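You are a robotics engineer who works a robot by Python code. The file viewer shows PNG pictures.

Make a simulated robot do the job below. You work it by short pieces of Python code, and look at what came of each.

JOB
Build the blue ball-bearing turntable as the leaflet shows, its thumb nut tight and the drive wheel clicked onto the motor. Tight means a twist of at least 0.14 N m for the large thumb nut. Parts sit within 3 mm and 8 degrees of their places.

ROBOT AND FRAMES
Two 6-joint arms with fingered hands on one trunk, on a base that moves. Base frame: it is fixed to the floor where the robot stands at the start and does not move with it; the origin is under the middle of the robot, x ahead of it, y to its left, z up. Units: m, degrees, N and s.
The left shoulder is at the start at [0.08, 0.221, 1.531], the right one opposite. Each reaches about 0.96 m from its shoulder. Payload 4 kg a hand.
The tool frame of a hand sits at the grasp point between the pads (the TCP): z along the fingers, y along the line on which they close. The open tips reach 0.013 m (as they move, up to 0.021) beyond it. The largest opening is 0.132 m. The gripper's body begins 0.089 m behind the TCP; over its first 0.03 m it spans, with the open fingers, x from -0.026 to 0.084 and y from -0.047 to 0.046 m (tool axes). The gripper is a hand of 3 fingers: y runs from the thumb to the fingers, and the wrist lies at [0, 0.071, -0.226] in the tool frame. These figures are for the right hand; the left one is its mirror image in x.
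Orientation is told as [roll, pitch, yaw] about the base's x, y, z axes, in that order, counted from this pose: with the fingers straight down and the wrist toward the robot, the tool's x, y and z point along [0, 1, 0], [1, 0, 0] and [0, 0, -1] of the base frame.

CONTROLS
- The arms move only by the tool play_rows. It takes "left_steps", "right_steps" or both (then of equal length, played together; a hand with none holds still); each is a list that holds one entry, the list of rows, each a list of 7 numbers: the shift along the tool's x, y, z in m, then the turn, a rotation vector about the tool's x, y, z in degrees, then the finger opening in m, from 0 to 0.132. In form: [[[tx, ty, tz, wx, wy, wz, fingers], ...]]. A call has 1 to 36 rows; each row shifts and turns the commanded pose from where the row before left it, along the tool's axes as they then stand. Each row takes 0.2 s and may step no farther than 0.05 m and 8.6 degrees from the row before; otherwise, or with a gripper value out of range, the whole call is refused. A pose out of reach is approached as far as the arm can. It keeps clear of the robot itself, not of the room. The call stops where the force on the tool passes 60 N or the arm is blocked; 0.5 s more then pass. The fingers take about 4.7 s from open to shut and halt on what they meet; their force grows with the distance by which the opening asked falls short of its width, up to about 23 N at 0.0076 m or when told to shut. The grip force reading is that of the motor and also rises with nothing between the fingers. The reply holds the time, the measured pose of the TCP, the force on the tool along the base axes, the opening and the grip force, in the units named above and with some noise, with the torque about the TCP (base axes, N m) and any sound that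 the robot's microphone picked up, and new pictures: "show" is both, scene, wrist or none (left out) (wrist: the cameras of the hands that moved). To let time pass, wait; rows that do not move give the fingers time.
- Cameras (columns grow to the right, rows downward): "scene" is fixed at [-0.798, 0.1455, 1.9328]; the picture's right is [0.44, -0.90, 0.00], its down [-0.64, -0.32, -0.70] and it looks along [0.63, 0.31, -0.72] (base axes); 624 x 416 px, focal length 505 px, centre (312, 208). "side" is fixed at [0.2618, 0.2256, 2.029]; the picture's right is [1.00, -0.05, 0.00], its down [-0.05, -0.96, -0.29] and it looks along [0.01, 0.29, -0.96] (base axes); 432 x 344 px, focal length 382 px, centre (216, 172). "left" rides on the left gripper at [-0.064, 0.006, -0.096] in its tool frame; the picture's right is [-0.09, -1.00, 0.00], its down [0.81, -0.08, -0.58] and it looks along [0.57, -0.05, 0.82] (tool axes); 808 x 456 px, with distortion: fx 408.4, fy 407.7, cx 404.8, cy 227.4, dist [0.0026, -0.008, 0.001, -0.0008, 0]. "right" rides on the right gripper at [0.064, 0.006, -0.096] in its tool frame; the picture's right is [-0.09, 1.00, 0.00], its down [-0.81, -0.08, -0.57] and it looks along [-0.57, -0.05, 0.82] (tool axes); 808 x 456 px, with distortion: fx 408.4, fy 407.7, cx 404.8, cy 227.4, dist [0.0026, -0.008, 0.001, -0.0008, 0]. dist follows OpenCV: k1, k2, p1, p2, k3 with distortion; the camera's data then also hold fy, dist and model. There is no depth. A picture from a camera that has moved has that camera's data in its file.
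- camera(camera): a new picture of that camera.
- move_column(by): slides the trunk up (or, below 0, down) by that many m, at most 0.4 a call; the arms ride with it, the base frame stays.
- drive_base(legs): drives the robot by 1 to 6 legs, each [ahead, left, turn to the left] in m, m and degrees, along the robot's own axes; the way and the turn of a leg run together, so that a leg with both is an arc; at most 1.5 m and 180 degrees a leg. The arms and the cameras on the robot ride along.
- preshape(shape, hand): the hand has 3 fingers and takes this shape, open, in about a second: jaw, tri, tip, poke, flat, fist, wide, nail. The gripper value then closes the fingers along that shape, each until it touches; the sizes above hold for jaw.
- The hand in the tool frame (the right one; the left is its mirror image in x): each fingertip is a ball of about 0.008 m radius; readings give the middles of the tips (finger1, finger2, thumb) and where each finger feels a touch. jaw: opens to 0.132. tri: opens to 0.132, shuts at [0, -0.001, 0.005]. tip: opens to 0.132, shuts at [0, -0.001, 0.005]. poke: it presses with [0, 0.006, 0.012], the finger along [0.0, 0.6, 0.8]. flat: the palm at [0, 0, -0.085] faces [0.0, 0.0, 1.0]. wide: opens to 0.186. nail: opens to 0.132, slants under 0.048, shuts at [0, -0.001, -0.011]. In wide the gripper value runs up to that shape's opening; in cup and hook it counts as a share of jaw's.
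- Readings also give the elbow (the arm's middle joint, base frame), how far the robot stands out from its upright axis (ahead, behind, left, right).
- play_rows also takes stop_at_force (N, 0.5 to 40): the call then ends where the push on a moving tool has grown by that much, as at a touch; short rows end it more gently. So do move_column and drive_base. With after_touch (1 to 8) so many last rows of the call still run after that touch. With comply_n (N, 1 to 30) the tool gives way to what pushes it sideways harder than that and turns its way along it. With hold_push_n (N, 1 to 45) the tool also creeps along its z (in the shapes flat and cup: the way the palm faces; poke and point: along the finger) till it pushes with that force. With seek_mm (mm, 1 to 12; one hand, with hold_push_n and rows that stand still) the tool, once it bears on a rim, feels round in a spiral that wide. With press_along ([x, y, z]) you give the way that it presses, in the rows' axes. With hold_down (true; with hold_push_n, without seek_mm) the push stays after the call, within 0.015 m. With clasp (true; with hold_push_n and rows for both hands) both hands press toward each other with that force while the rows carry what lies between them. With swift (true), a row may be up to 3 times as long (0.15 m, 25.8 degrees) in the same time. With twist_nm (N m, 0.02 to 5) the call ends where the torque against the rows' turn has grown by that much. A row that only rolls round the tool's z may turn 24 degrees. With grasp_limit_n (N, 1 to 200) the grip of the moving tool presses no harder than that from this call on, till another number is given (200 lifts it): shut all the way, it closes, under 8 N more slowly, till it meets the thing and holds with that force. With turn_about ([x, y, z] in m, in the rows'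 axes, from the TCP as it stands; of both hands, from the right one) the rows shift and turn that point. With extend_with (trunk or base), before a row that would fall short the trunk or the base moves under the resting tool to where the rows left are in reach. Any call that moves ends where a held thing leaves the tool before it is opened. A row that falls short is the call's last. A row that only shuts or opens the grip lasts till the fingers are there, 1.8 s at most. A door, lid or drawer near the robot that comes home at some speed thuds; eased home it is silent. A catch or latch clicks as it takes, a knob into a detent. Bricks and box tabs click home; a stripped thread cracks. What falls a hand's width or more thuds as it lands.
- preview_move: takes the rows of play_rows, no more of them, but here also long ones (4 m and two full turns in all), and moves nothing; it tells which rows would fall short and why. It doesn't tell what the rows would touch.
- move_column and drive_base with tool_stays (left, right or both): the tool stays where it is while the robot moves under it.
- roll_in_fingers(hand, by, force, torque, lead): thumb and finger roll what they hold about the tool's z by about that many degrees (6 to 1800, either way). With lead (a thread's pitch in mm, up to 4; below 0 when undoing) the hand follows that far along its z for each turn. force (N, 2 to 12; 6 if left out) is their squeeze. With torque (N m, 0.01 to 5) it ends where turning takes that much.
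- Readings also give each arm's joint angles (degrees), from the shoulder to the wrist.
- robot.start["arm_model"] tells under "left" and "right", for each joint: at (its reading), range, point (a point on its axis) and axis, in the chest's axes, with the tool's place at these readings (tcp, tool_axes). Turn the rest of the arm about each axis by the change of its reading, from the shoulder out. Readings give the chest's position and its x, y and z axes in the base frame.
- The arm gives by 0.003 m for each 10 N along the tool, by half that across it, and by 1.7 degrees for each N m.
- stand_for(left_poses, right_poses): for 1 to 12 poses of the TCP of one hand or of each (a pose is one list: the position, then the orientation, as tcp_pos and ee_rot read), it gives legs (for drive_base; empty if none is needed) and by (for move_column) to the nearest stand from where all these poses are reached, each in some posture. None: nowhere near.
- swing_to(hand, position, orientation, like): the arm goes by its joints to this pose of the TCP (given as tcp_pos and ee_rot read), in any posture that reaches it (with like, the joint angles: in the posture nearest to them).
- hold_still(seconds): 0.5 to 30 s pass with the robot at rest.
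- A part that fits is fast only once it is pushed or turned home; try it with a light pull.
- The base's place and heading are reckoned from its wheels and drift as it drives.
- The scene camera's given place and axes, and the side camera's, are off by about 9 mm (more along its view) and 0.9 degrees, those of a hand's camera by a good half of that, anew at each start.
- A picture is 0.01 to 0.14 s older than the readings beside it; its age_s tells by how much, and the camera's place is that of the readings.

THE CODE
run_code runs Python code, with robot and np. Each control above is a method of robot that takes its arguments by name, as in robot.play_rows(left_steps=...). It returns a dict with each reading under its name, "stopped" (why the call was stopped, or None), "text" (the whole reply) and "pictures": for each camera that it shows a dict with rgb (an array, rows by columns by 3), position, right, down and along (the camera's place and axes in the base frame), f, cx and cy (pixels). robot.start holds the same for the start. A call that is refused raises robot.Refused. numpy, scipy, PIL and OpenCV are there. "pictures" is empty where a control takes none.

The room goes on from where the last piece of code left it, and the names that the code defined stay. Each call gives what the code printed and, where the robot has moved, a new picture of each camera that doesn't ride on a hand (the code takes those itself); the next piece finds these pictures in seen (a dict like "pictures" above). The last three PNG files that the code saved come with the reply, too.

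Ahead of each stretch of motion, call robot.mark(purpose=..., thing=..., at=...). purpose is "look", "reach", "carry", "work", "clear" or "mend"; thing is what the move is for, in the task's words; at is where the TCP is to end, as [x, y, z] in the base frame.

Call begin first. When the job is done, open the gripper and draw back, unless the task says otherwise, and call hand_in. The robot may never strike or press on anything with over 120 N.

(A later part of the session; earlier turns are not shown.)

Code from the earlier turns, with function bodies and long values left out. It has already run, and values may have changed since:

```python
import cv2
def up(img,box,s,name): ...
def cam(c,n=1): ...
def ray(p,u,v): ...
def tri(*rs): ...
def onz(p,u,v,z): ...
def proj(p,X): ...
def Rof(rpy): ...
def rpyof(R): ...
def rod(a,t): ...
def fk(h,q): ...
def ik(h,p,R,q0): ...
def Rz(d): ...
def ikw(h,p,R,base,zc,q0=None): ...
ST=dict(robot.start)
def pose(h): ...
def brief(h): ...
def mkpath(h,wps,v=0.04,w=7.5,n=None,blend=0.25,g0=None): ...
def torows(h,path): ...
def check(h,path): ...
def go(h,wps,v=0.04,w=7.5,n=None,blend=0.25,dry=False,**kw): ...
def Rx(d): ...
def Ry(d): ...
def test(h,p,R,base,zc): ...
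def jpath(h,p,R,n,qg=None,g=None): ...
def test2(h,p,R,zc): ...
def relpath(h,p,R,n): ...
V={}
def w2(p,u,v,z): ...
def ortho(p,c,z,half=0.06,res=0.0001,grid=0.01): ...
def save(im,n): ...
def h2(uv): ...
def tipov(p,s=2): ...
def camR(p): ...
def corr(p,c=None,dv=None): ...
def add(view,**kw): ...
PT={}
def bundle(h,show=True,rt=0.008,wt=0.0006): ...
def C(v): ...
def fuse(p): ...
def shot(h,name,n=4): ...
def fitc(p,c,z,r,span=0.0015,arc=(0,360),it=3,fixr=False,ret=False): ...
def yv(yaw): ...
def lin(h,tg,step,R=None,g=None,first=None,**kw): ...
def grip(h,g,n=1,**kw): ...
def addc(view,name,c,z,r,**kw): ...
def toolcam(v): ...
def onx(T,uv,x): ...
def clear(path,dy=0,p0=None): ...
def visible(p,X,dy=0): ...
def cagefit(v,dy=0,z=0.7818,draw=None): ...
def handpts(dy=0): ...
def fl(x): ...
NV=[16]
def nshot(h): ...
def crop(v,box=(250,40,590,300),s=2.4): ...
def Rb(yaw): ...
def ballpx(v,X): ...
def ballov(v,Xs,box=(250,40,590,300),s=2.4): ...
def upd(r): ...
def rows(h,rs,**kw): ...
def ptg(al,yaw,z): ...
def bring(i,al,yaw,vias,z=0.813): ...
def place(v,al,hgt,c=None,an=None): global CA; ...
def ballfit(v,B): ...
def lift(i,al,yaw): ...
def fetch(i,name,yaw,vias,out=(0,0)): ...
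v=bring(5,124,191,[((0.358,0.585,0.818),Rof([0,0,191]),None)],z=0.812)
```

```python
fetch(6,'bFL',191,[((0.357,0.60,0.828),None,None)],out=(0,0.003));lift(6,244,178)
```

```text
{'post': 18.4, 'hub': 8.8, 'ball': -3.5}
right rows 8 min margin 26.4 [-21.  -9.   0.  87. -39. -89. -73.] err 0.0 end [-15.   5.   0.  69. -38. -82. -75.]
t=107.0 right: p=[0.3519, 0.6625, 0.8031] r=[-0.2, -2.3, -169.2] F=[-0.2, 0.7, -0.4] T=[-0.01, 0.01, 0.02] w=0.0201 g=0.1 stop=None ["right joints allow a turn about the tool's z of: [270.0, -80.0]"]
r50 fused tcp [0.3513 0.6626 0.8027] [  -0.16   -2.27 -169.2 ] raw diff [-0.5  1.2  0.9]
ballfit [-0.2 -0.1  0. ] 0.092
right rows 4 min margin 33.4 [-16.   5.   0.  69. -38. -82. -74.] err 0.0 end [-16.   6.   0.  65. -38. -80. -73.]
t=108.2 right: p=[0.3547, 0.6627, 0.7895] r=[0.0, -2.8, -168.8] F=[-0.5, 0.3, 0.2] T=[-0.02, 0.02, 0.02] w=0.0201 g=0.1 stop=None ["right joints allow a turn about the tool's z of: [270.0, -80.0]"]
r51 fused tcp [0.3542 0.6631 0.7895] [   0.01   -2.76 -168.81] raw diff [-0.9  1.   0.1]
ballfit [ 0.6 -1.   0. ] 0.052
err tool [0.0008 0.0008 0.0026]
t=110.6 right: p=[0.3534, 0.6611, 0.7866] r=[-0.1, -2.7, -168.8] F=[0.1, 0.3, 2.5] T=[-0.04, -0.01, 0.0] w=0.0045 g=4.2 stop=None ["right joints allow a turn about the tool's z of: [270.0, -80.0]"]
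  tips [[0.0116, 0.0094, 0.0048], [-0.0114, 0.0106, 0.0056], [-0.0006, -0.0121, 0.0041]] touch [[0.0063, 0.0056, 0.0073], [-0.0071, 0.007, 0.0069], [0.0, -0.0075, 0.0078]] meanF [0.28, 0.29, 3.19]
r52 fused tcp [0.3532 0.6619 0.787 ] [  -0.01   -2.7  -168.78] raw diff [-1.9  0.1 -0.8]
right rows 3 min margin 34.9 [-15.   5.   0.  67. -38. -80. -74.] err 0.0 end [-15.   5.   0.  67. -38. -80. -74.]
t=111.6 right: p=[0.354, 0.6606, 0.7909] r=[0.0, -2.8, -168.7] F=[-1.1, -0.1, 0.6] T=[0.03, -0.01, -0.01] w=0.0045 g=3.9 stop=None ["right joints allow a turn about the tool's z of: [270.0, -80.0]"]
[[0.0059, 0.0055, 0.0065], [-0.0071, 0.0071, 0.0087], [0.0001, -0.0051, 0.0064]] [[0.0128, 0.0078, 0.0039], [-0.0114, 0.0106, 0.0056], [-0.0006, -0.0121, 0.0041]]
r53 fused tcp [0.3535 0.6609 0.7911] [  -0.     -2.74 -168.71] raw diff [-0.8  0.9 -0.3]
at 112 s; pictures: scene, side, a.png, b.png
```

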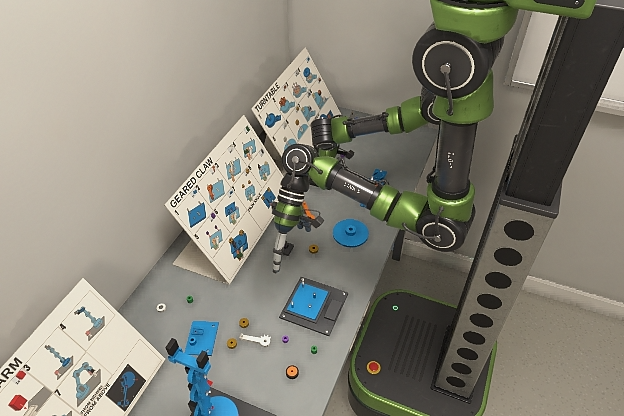

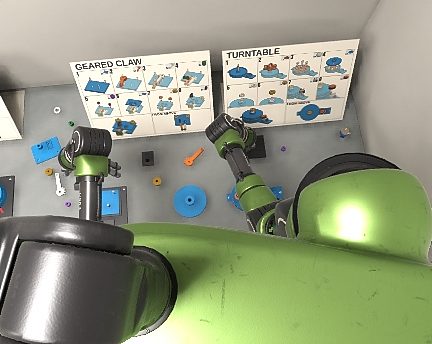

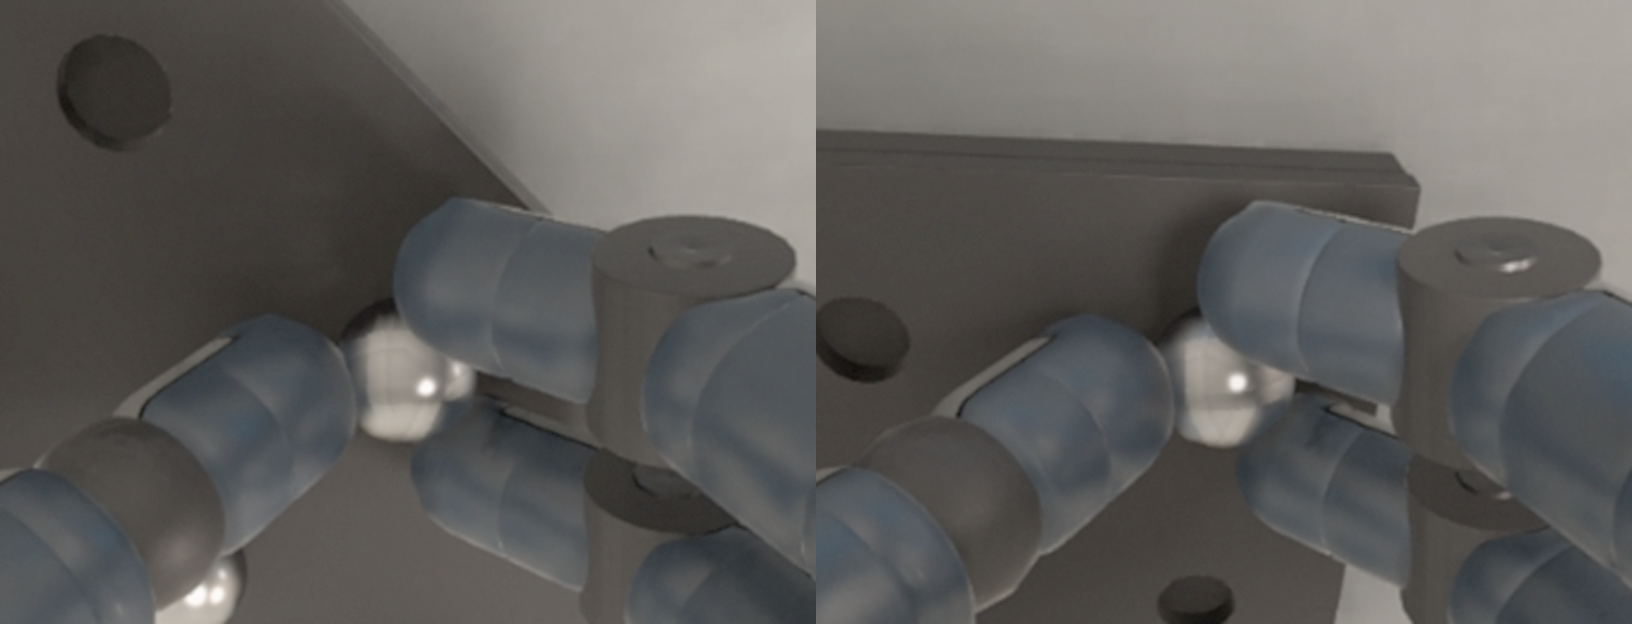

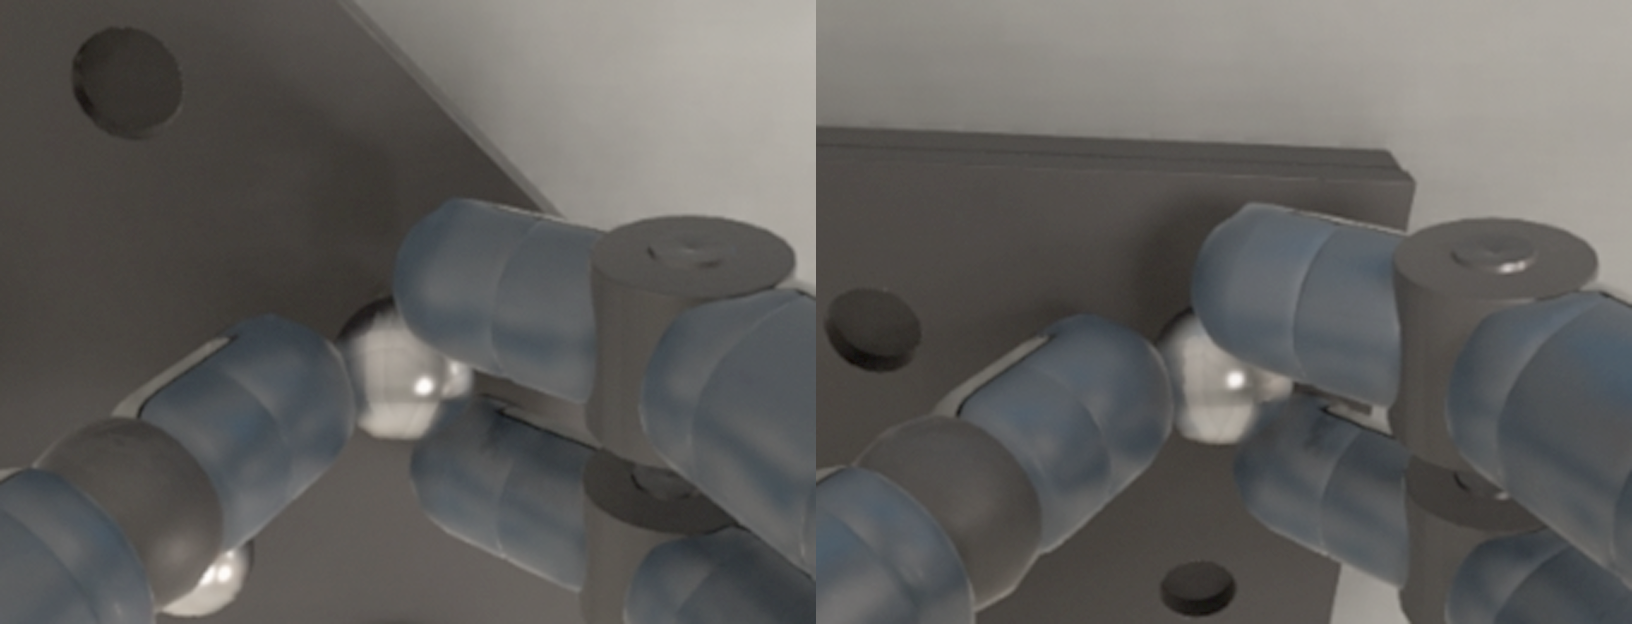

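```python
v=bring(6,244,177,[((0.327,0.56,0.82),Rof([0,0,188]),None),((0.328,0.492,0.82),Rof([0,0,182]),None,0.022)],z=0.812)
bh=np.array([-0.0007,0.0015,0.0079]);place(v,244,0.0168)
```

```text
{'post': 5.8, 'hub': 12.9, 'ball': 12.3}
right rows 13 min margin 15.0 [ -33.  -16.    0.   92.  -33. -100.  -55.] err 0.0 end [-27. -18.   0.  93. -33. -98. -55.]
t=113.0 right: p=[0.3347, 0.5928, 0.8213] r=[-0.1, -0.8, -171.0] F=[1.2, 0.0, 0.0] T=[0.01, -0.01, -0.02] w=0.0001 g=4.1 stop=stopped in row 6 (right hand): the held thing left the tool; the commanded pose is now the measured one ["right joints allow a turn about the tool's z of: [60.0, -90.0]", 'stopped in row 6 (right hand): the held thing left the tool; the commanded pose is now the measured one']
r54 fused tcp [0.3344 0.5924 0.8205] [   0.03   -0.87 -171.03] raw diff [0.5 0.7 1.5]
Traceback (most recent call last):
  File "code51", line 2, in <module>
    v=bring(6,244,177,[((0.327,0.56,0.82),Rof([0,0,188]),None),((0.328,0.492,0.82),Rof([0,0,182]),None,0.022)],z=0.812)
  File "code41", line 8, in bring
    r=go('right',wps,v=0.027);v=nshot('right');save(tipov(corr(V[v])),'b.png');assert not r['stopped'];return v
                                                                                      ^^^^^^^^^^^^^^^^
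AssertionError
at 114 s; pictures: scene, side, b.png
```

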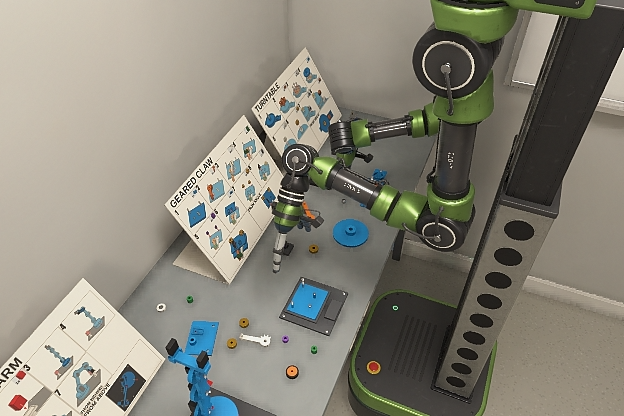

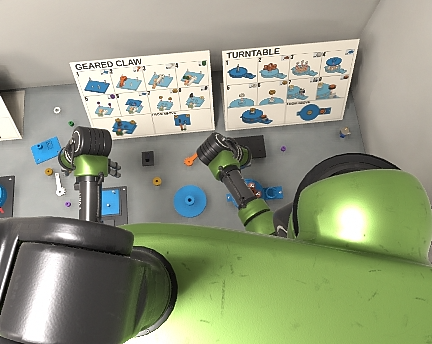

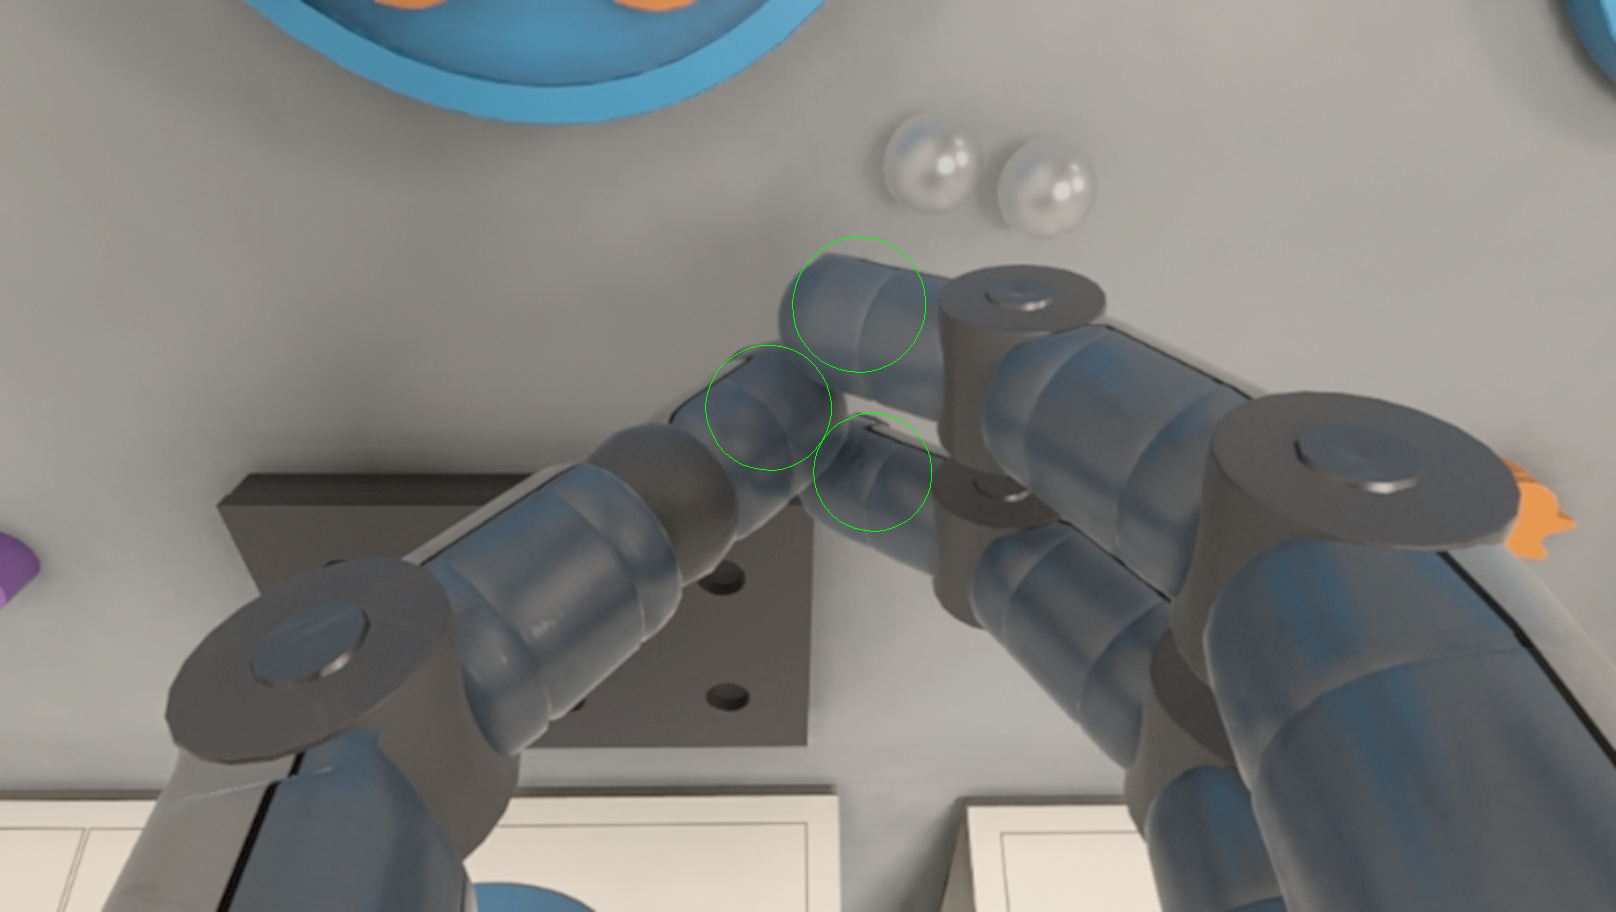

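```python
s1=cam('scene');d1=cam('side');s2=cam('scene')
save(np.vstack([cv2.resize(x['rgb'][170:300,270:400],None,fx=4,fy=4,interpolation=cv2.INTER_CUBIC) for x in(seen['scene'],s1,s2)]),'a.png')
up(d1['rgb'],(0,100,300,250),5,'b.png')
```

```text
at 114 s; pictures: a.png, b.png
```

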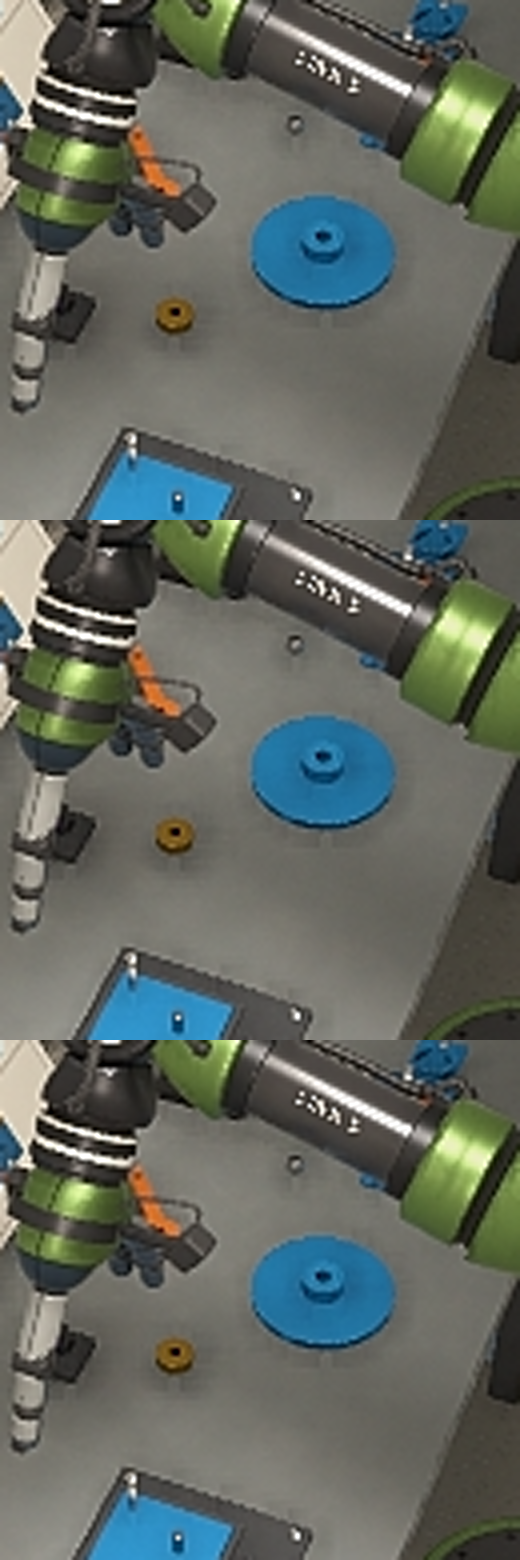

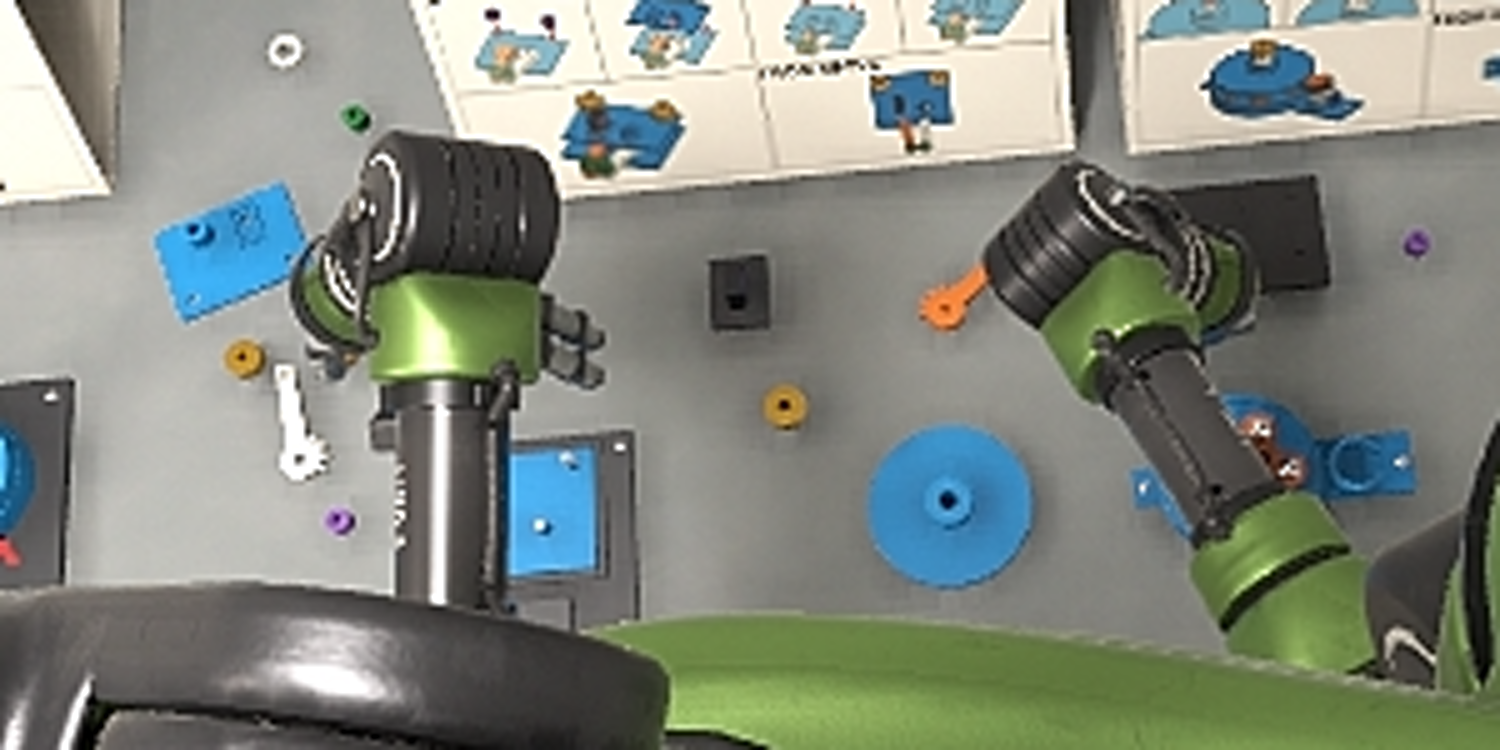

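```python
ST['right_tcp_pos']=list(V['r54']['tcpraw'][0]);ST['right_ee_rot']=list(rpyof(V['r54']['tcpraw'][1]))
v=nshot('right');save(tipov(corr(V[v])),'a.png');print(onz(s1,270+295/4,170+124/4,0.756))
bx=(370,145,470,245);save(np.vstack([np.hstack([crop(k,bx,5) for k in ks]) for ks in[('r13','r25','r32'),('r19','r52','r53')]]),'b.png')
```

```text
r55 fused tcp [0.3344 0.5923 0.8205] [   0.03   -0.87 -171.03] raw diff [0.7 0.7 1.5]
[0.3029 0.5717 0.756 ]
at 114 s; pictures: a.png, b.png
```

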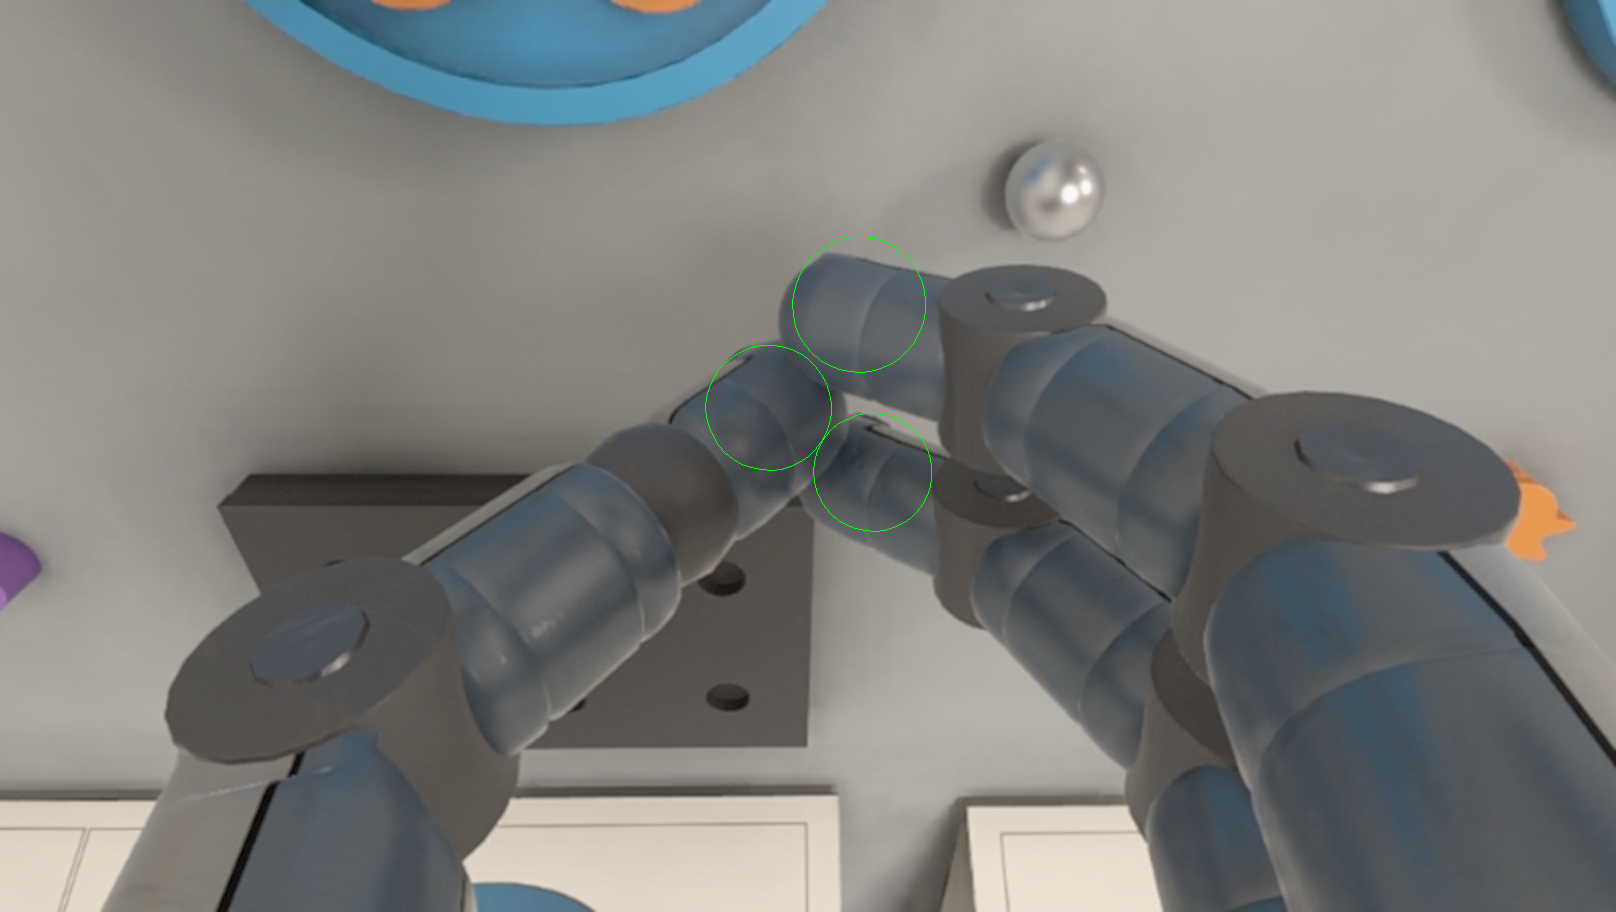

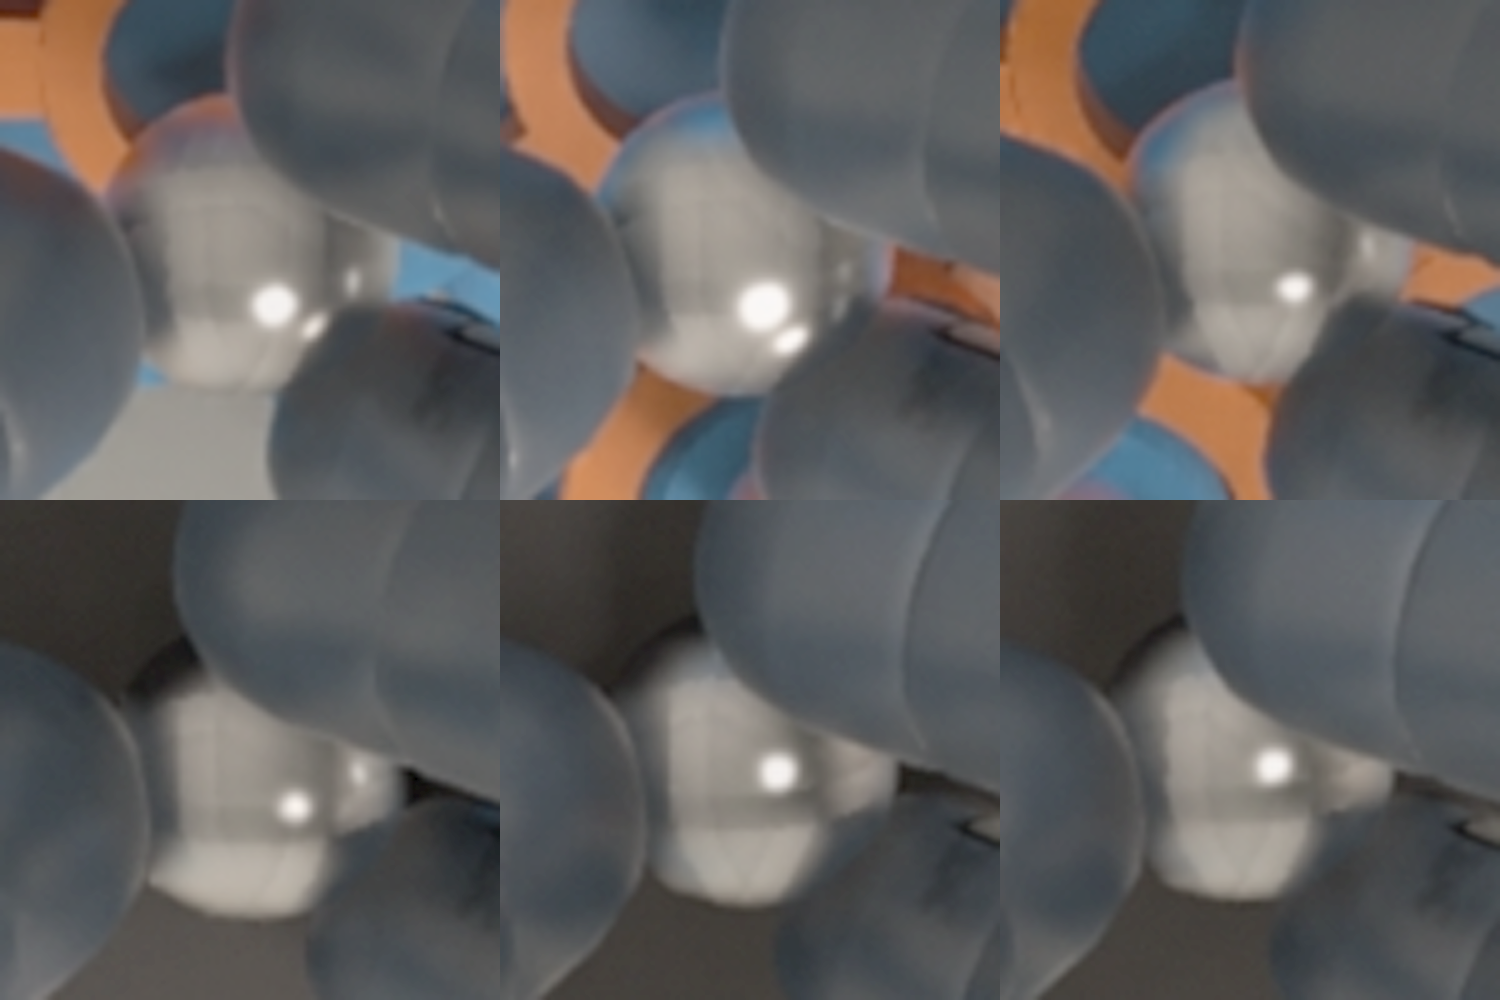

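```python
B=w2(corr(V[v]),1055,189,0.7695);print(B);yaw=188
off=Rb(yaw)@np.array([0.0002,0.002,0.006]);tg=B-off
robot.mark(purpose='mend',thing='steel ball 6',at=fl(tg))
go('right',[(tg+[0.002,0.001,0.032],Rb(yaw),0.022),(tg+[0,0,0.016],None,None,0.012)],v=0.015);v0=nshot('right')
B1=ballfit(v0,B);save(ballov(v0,[B1]),'a.png')
```

```text
[0.2956 0.577  0.7695]
right rows 6 min margin 22.8 [-27.  -4.   0.  81. -35. -92. -65.] err 0.0 end [-29.  -3.   0.  76. -34. -90. -61.]
t=115.8 right: p=[0.2982, 0.5766, 0.7898] r=[0.1, -2.2, -172.0] F=[0.5, -0.2, 0.3] T=[0.0, -0.03, 0.01] w=0.0219 g=0.1 stop=None ["right joints allow a turn about the tool's z of: [250.0, -90.0]"]
r56 fused tcp [0.2978 0.5772 0.7902] [   0.12   -2.26 -172.03] raw diff [-1.3  0.6 -0.7]
ballfit [ 0.4 -1.5  0. ] 0.172
at 116 s; pictures: scene, side, a.png
```

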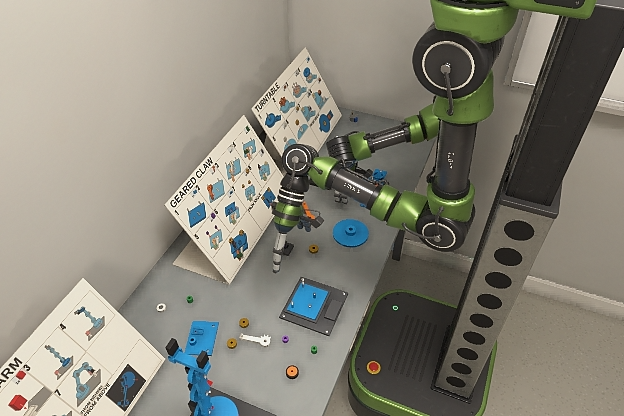

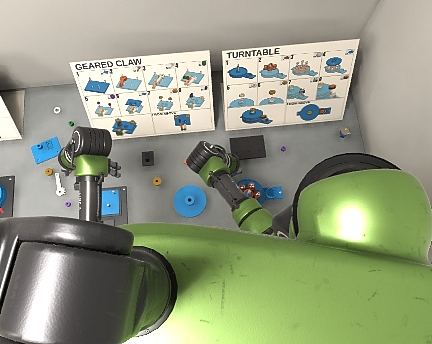

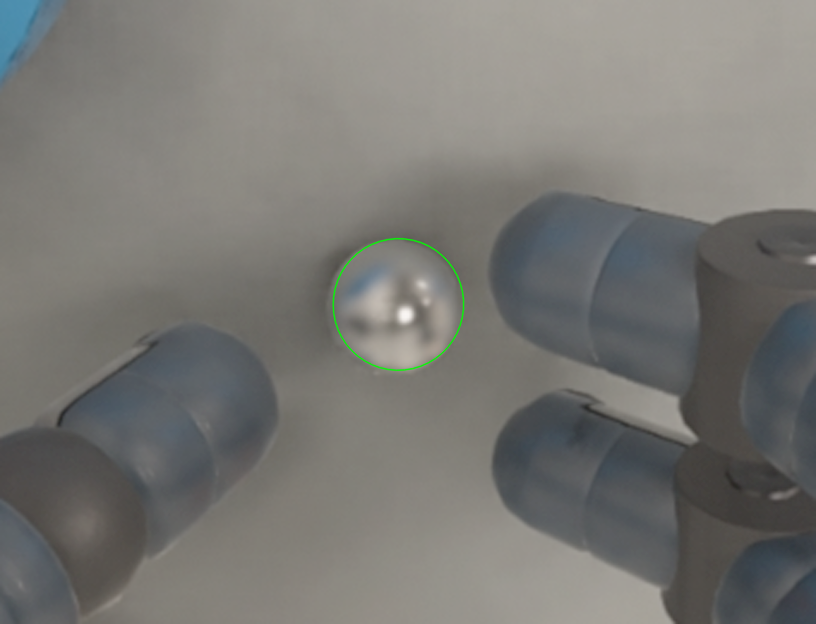

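```python
B1=onz(corr(V[v0]),414.3,168.5,0.7695);tg=B1-off;print(B1)
go('right',[(tg+[0,0,0.009],Rb(yaw),None),(tg+[0,0,0.002],None,None)],v=0.006);v1=nshot('right')
save(ballov(v1,[B1],(330,120,510,270),6),'a.png');t,R=pose('right');print(R.T@(B1-t))
```

```text
[0.2963 0.576  0.7695]
right rows 4 min margin 25.1 [-29.  -3.   0.  75. -34. -90. -61.] err 0.0 end [-29.  -2.   0.  73. -34. -88. -60.]
t=117.1 right: p=[0.2991, 0.5755, 0.7768] r=[-0.4, -2.5, -171.8] F=[-0.3, -0.2, 0.5] T=[-0.02, -0.01, 0.01] w=0.0219 g=0.1 stop=None ["right joints allow a turn about the tool's z of: [250.0, -90.0]"]
r57 fused tcp [0.2987 0.576  0.7769] [  -0.31   -2.47 -171.9 ] raw diff [-1.2  0.9 -0.2]
[-0.0003  0.002   0.0075]
at 117 s; pictures: scene, side, a.png
```

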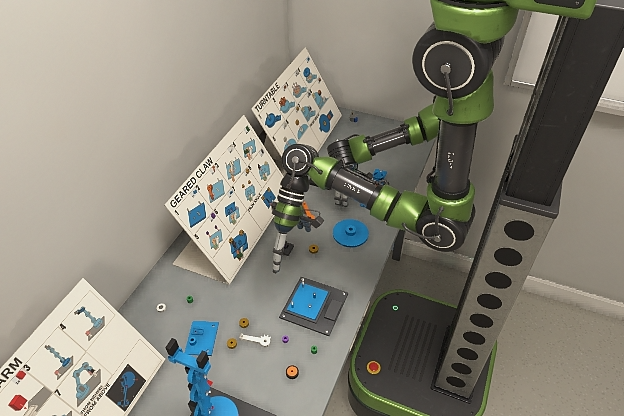

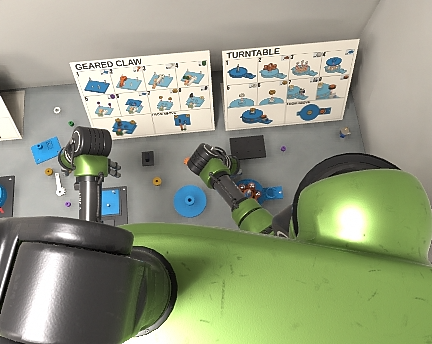

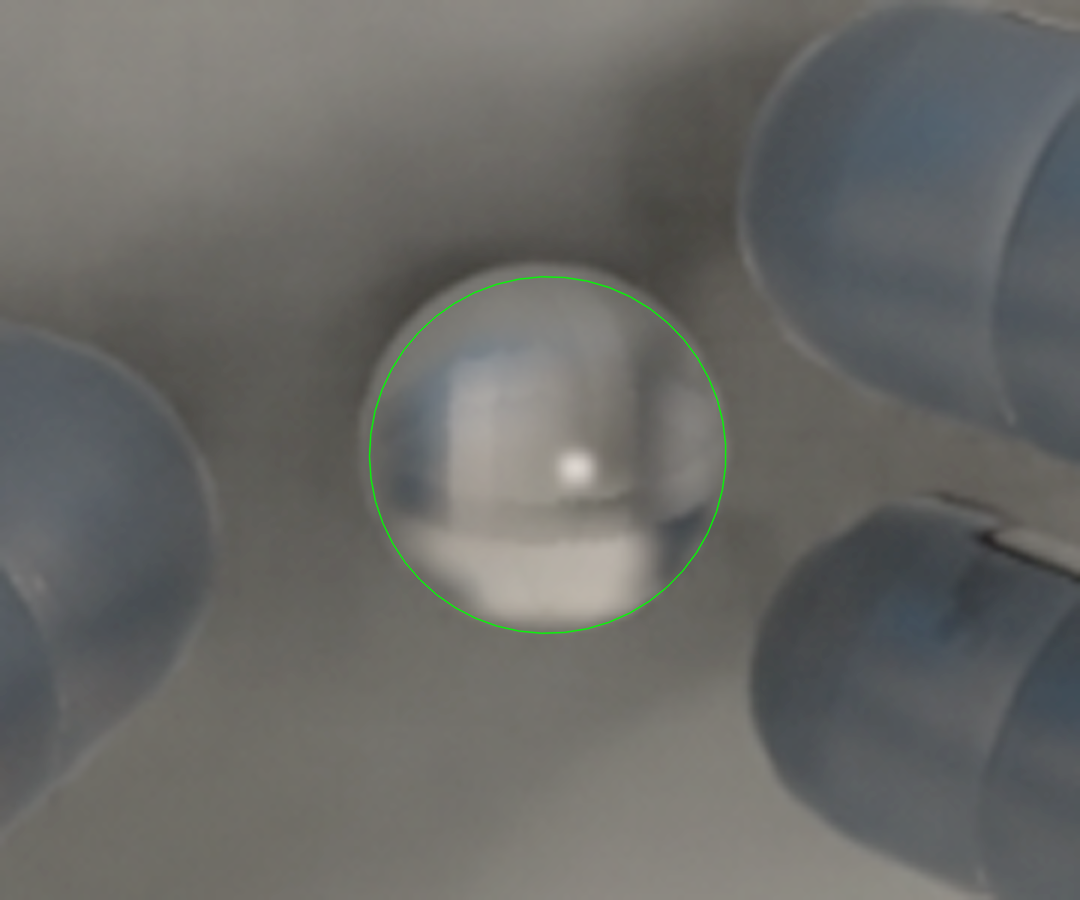

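```python
r=rows('right',[[0,0,0.0015,0,0,0,0.022]]+[[0,0,0,0,0,0,0.022]]*2+[[0,0,0,0,0,0,0.0]]*4,hold_push_n=3,grasp_limit_n=4)
v2=nshot('right');save(np.hstack([crop('r23'),crop(v2)]),'a.png')
assert r.get('right_touch') and all(x is not None for x in r['right_touch']) and 0.0025<r['right_gripper_width']<0.011
lift(6,244,177)
save(np.hstack([crop(k,bx,5) for k in('r25',v2,f'r{NV[0]-1}')]),'c.png')
```

```text
t=119.5 right: p=[0.2989, 0.5756, 0.7759] r=[-0.5, -2.3, -171.9] F=[0.0, -0.4, 3.8] T=[0.0, -0.05, -0.01] w=0.0072 g=4.4 stop=None ["right joints allow a turn about the tool's z of: [250.0, -90.0]"]
  tips [[0.0121, 0.0112, 0.0053], [-0.0119, 0.0114, 0.0049], [0.0003, -0.0122, 0.0037]] touch [[0.0056, 0.0073, 0.0062], [-0.0072, 0.0077, 0.0064], [0.0011, -0.0094, 0.0089]] meanF [0.88, -0.22, 2.46]
r58 fused tcp [0.2985 0.577  0.7755] [  -0.43   -2.3  -171.93] raw diff [-3.   0.3  0.8]
right rows 3 min margin 26.4 [-29.  -2.   0.  74. -34. -89. -60.] err 0.0 end [-29.  -2.   0.  74. -34. -89. -60.]
t=120.6 right: p=[0.2992, 0.575, 0.7802] r=[-0.4, -2.5, -171.8] F=[0.2, 0.4, 0.2] T=[-0.06, -0.04, -0.04] w=0.007 g=4.2 stop=None ["right joints allow a turn about the tool's z of: [250.0, -90.0]"]
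[[0.0066, 0.0079, 0.0061], [-0.0071, 0.0076, 0.0059], [-0.0002, -0.0059, 0.0064]] [[0.0121, 0.0112, 0.0053], [-0.0119, 0.0114, 0.0049], [0.0003, -0.0122, 0.0037]]
r59 fused tcp [0.2991 0.5759 0.7806] [  -0.37   -2.52 -171.88] raw diff [-1.9 -0.  -0.8]
at 121 s; pictures: scene, side, a.png, b.png, c.png
```

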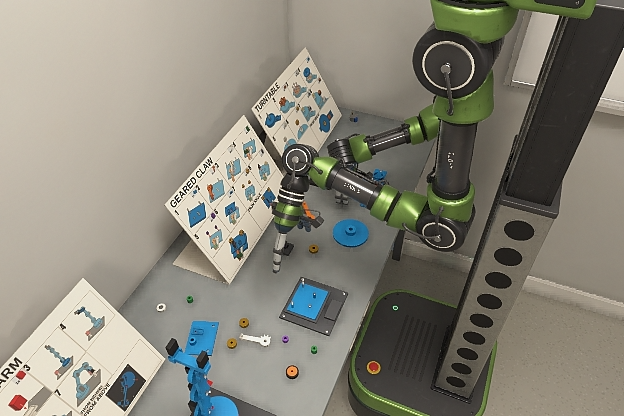

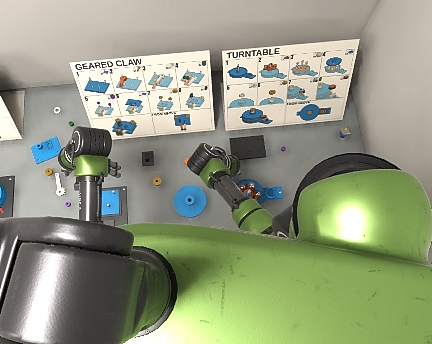

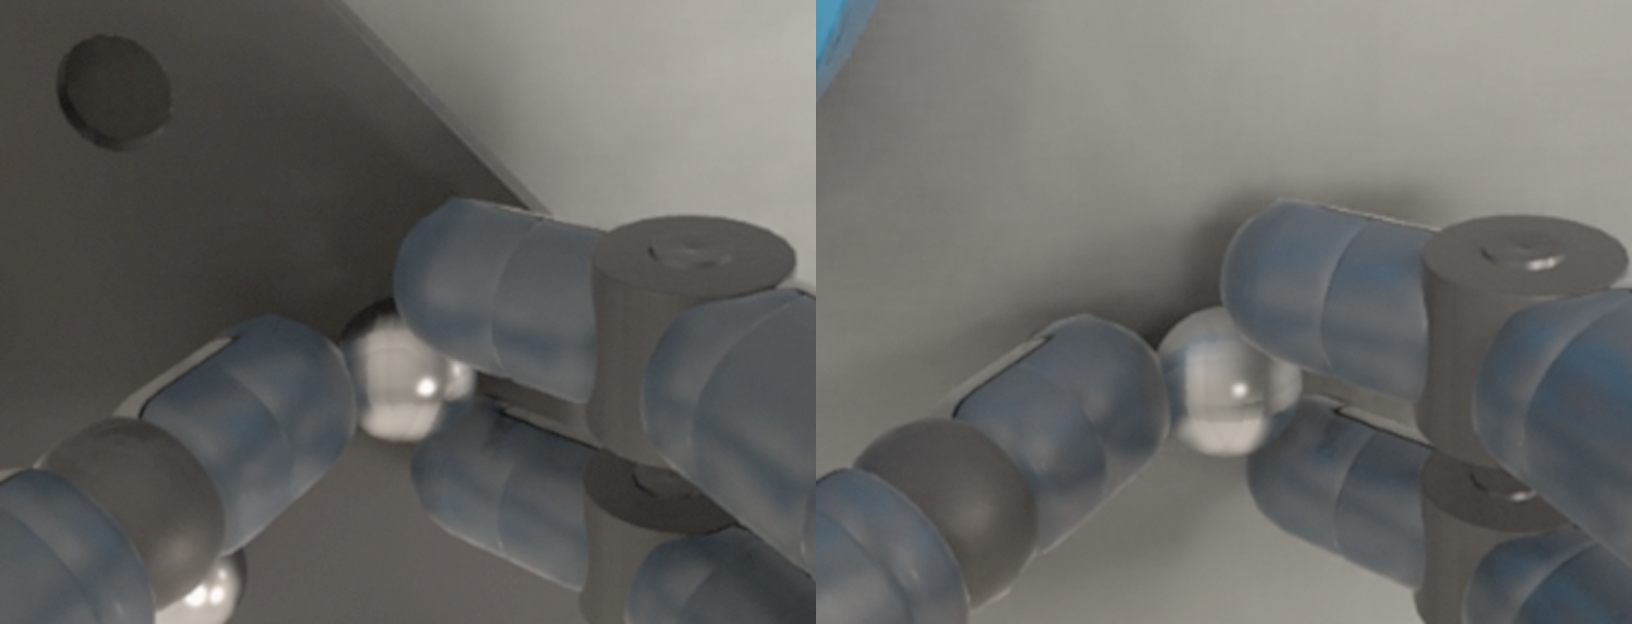

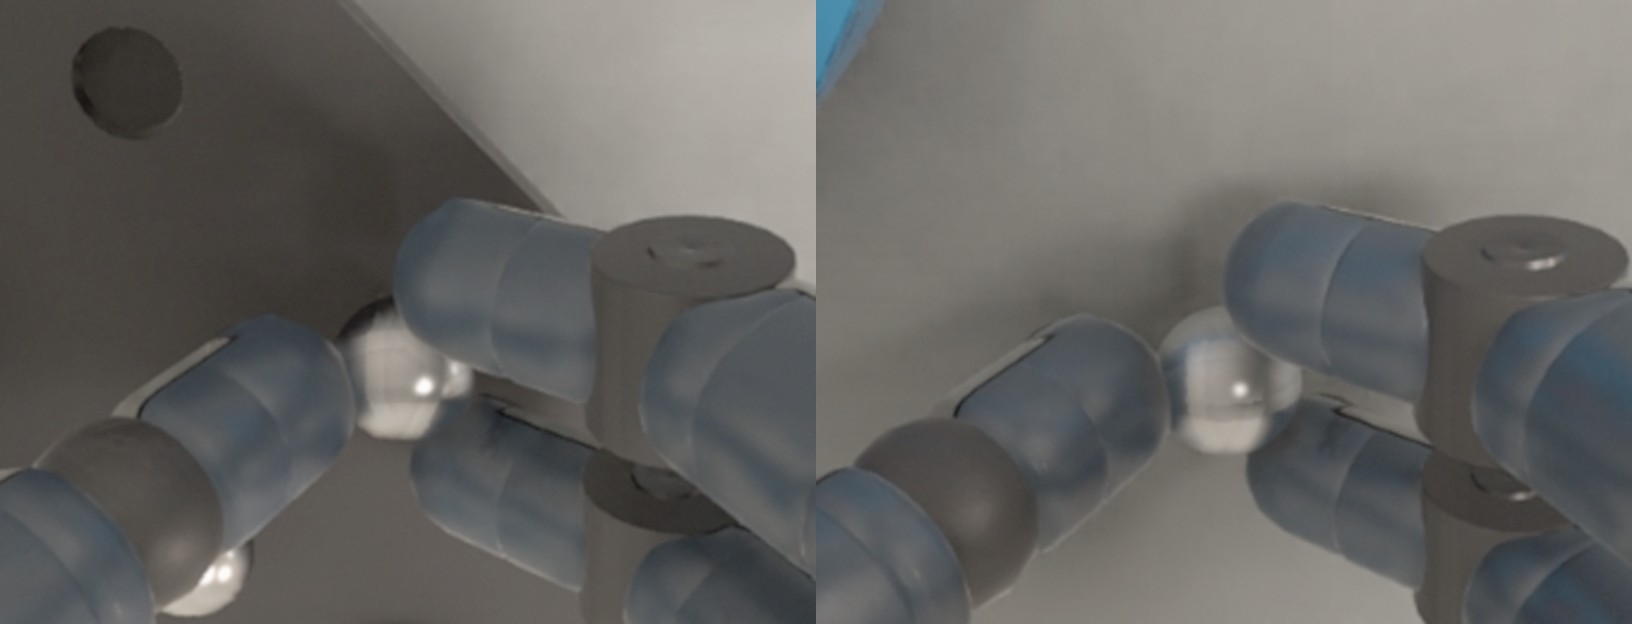

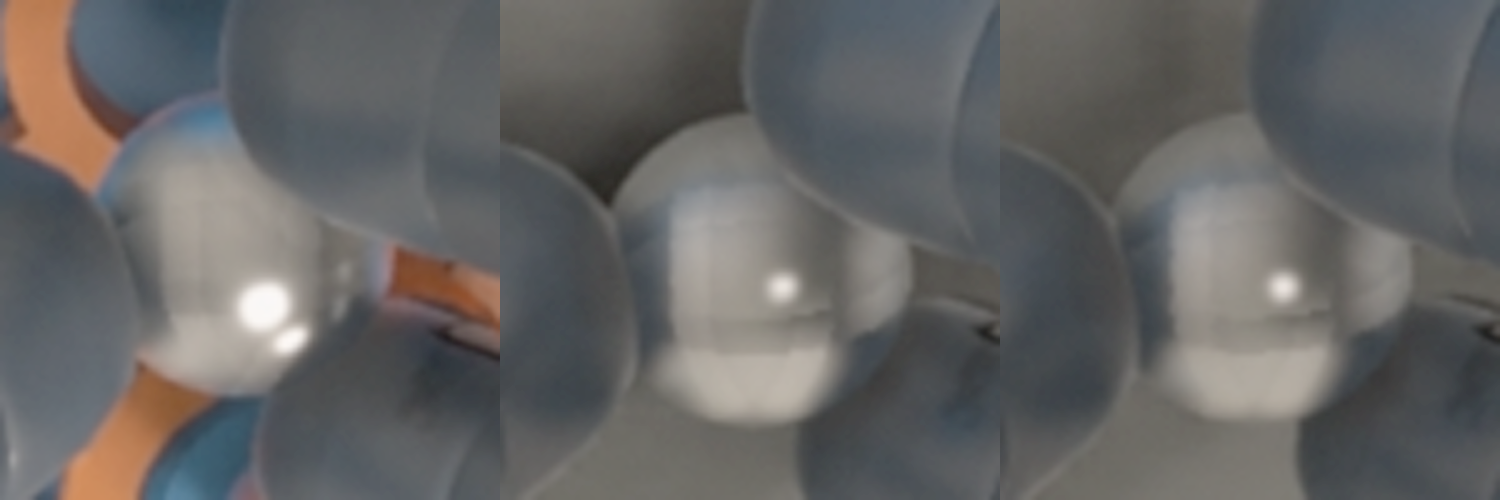

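```python
v=bring(6,244,177,[((0.315,0.53,0.818),Rof([0,0,184]),None,0.022),((0.332,0.489,0.818),Rof([0,0,180]),None,0.02)],z=0.812)
bh=np.array([-0.0002,0.0022,0.0062]);place(v,244,0.0165)
```

```text
{'post': 8.4, 'hub': 12.9, 'ball': 12.3}
right rows 10 min margin 14.4 [ -33.  -16.    0.   92.  -32. -101.  -54.] err 0.0 end [-27. -18.   0.  93. -33. -98. -55.]
t=123.0 right: p=[0.3644, 0.485, 0.8127] r=[0.2, -0.3, 177.0] F=[-0.7, 1.2, 0.0] T=[0.01, -0.01, -0.02] w=0.0067 g=4.3 stop=None ["right joints allow a turn about the tool's z of: [60.0, -90.0]"]
r60 fused tcp [0.3638 0.4859 0.8127] [  0.24  -0.22 177.01] raw diff [-1.8  1.4  0.1]
cage [0.3779 0.5138] 0.7823 ang 3.0 n 31 med 0.33
move [ 0.0017 -0.0009 -0.0139]
right rows 4 min margin 17.4 [-27. -18.   0.  92. -33. -98. -55.] err 0.0 end [-27. -17.   0.  90. -33. -96. -54.]
t=124.2 right: p=[0.3671, 0.4835, 0.7983] r=[0.2, -0.2, 177.0] F=[-0.2, -0.1, 0.0] T=[0.04, 0.0, -0.01] w=0.0067 g=3.7 stop=None ["right joints allow a turn about the tool's z of: [240.0, -90.0]"]
r61 fused tcp [0.3664 0.4844 0.798 ] [  0.24  -0.14 177.  ] raw diff [-1.7  1.6  0.5]
cage [0.3776 0.5126] 0.7828 ang 3.0 n 23 med 0.3
err [-0.0011 -0.0005 -0.0091]
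t=125.3 right: p=[0.3671, 0.4834, 0.7983] r=[0.2, -0.3, 177.0] F=[-0.1, 0.7, 1.3] T=[0.01, -0.02, 0.0] w=0.0123 g=0.2 stop=None ["right joints allow a turn about the tool's z of: [240.0, -90.0]"]
  tips [[0.0115, 0.0138, 0.006], [-0.0115, 0.0146, 0.0062], [-0.0007, -0.0161, 0.0035]] touch None meanF None
r62 fused tcp [0.3664 0.4843 0.7981] [  0.24  -0.2  177.02] raw diff [-1.7  1.7  0.5]
at 125 s; pictures: scene, side, b.png, a.png
```

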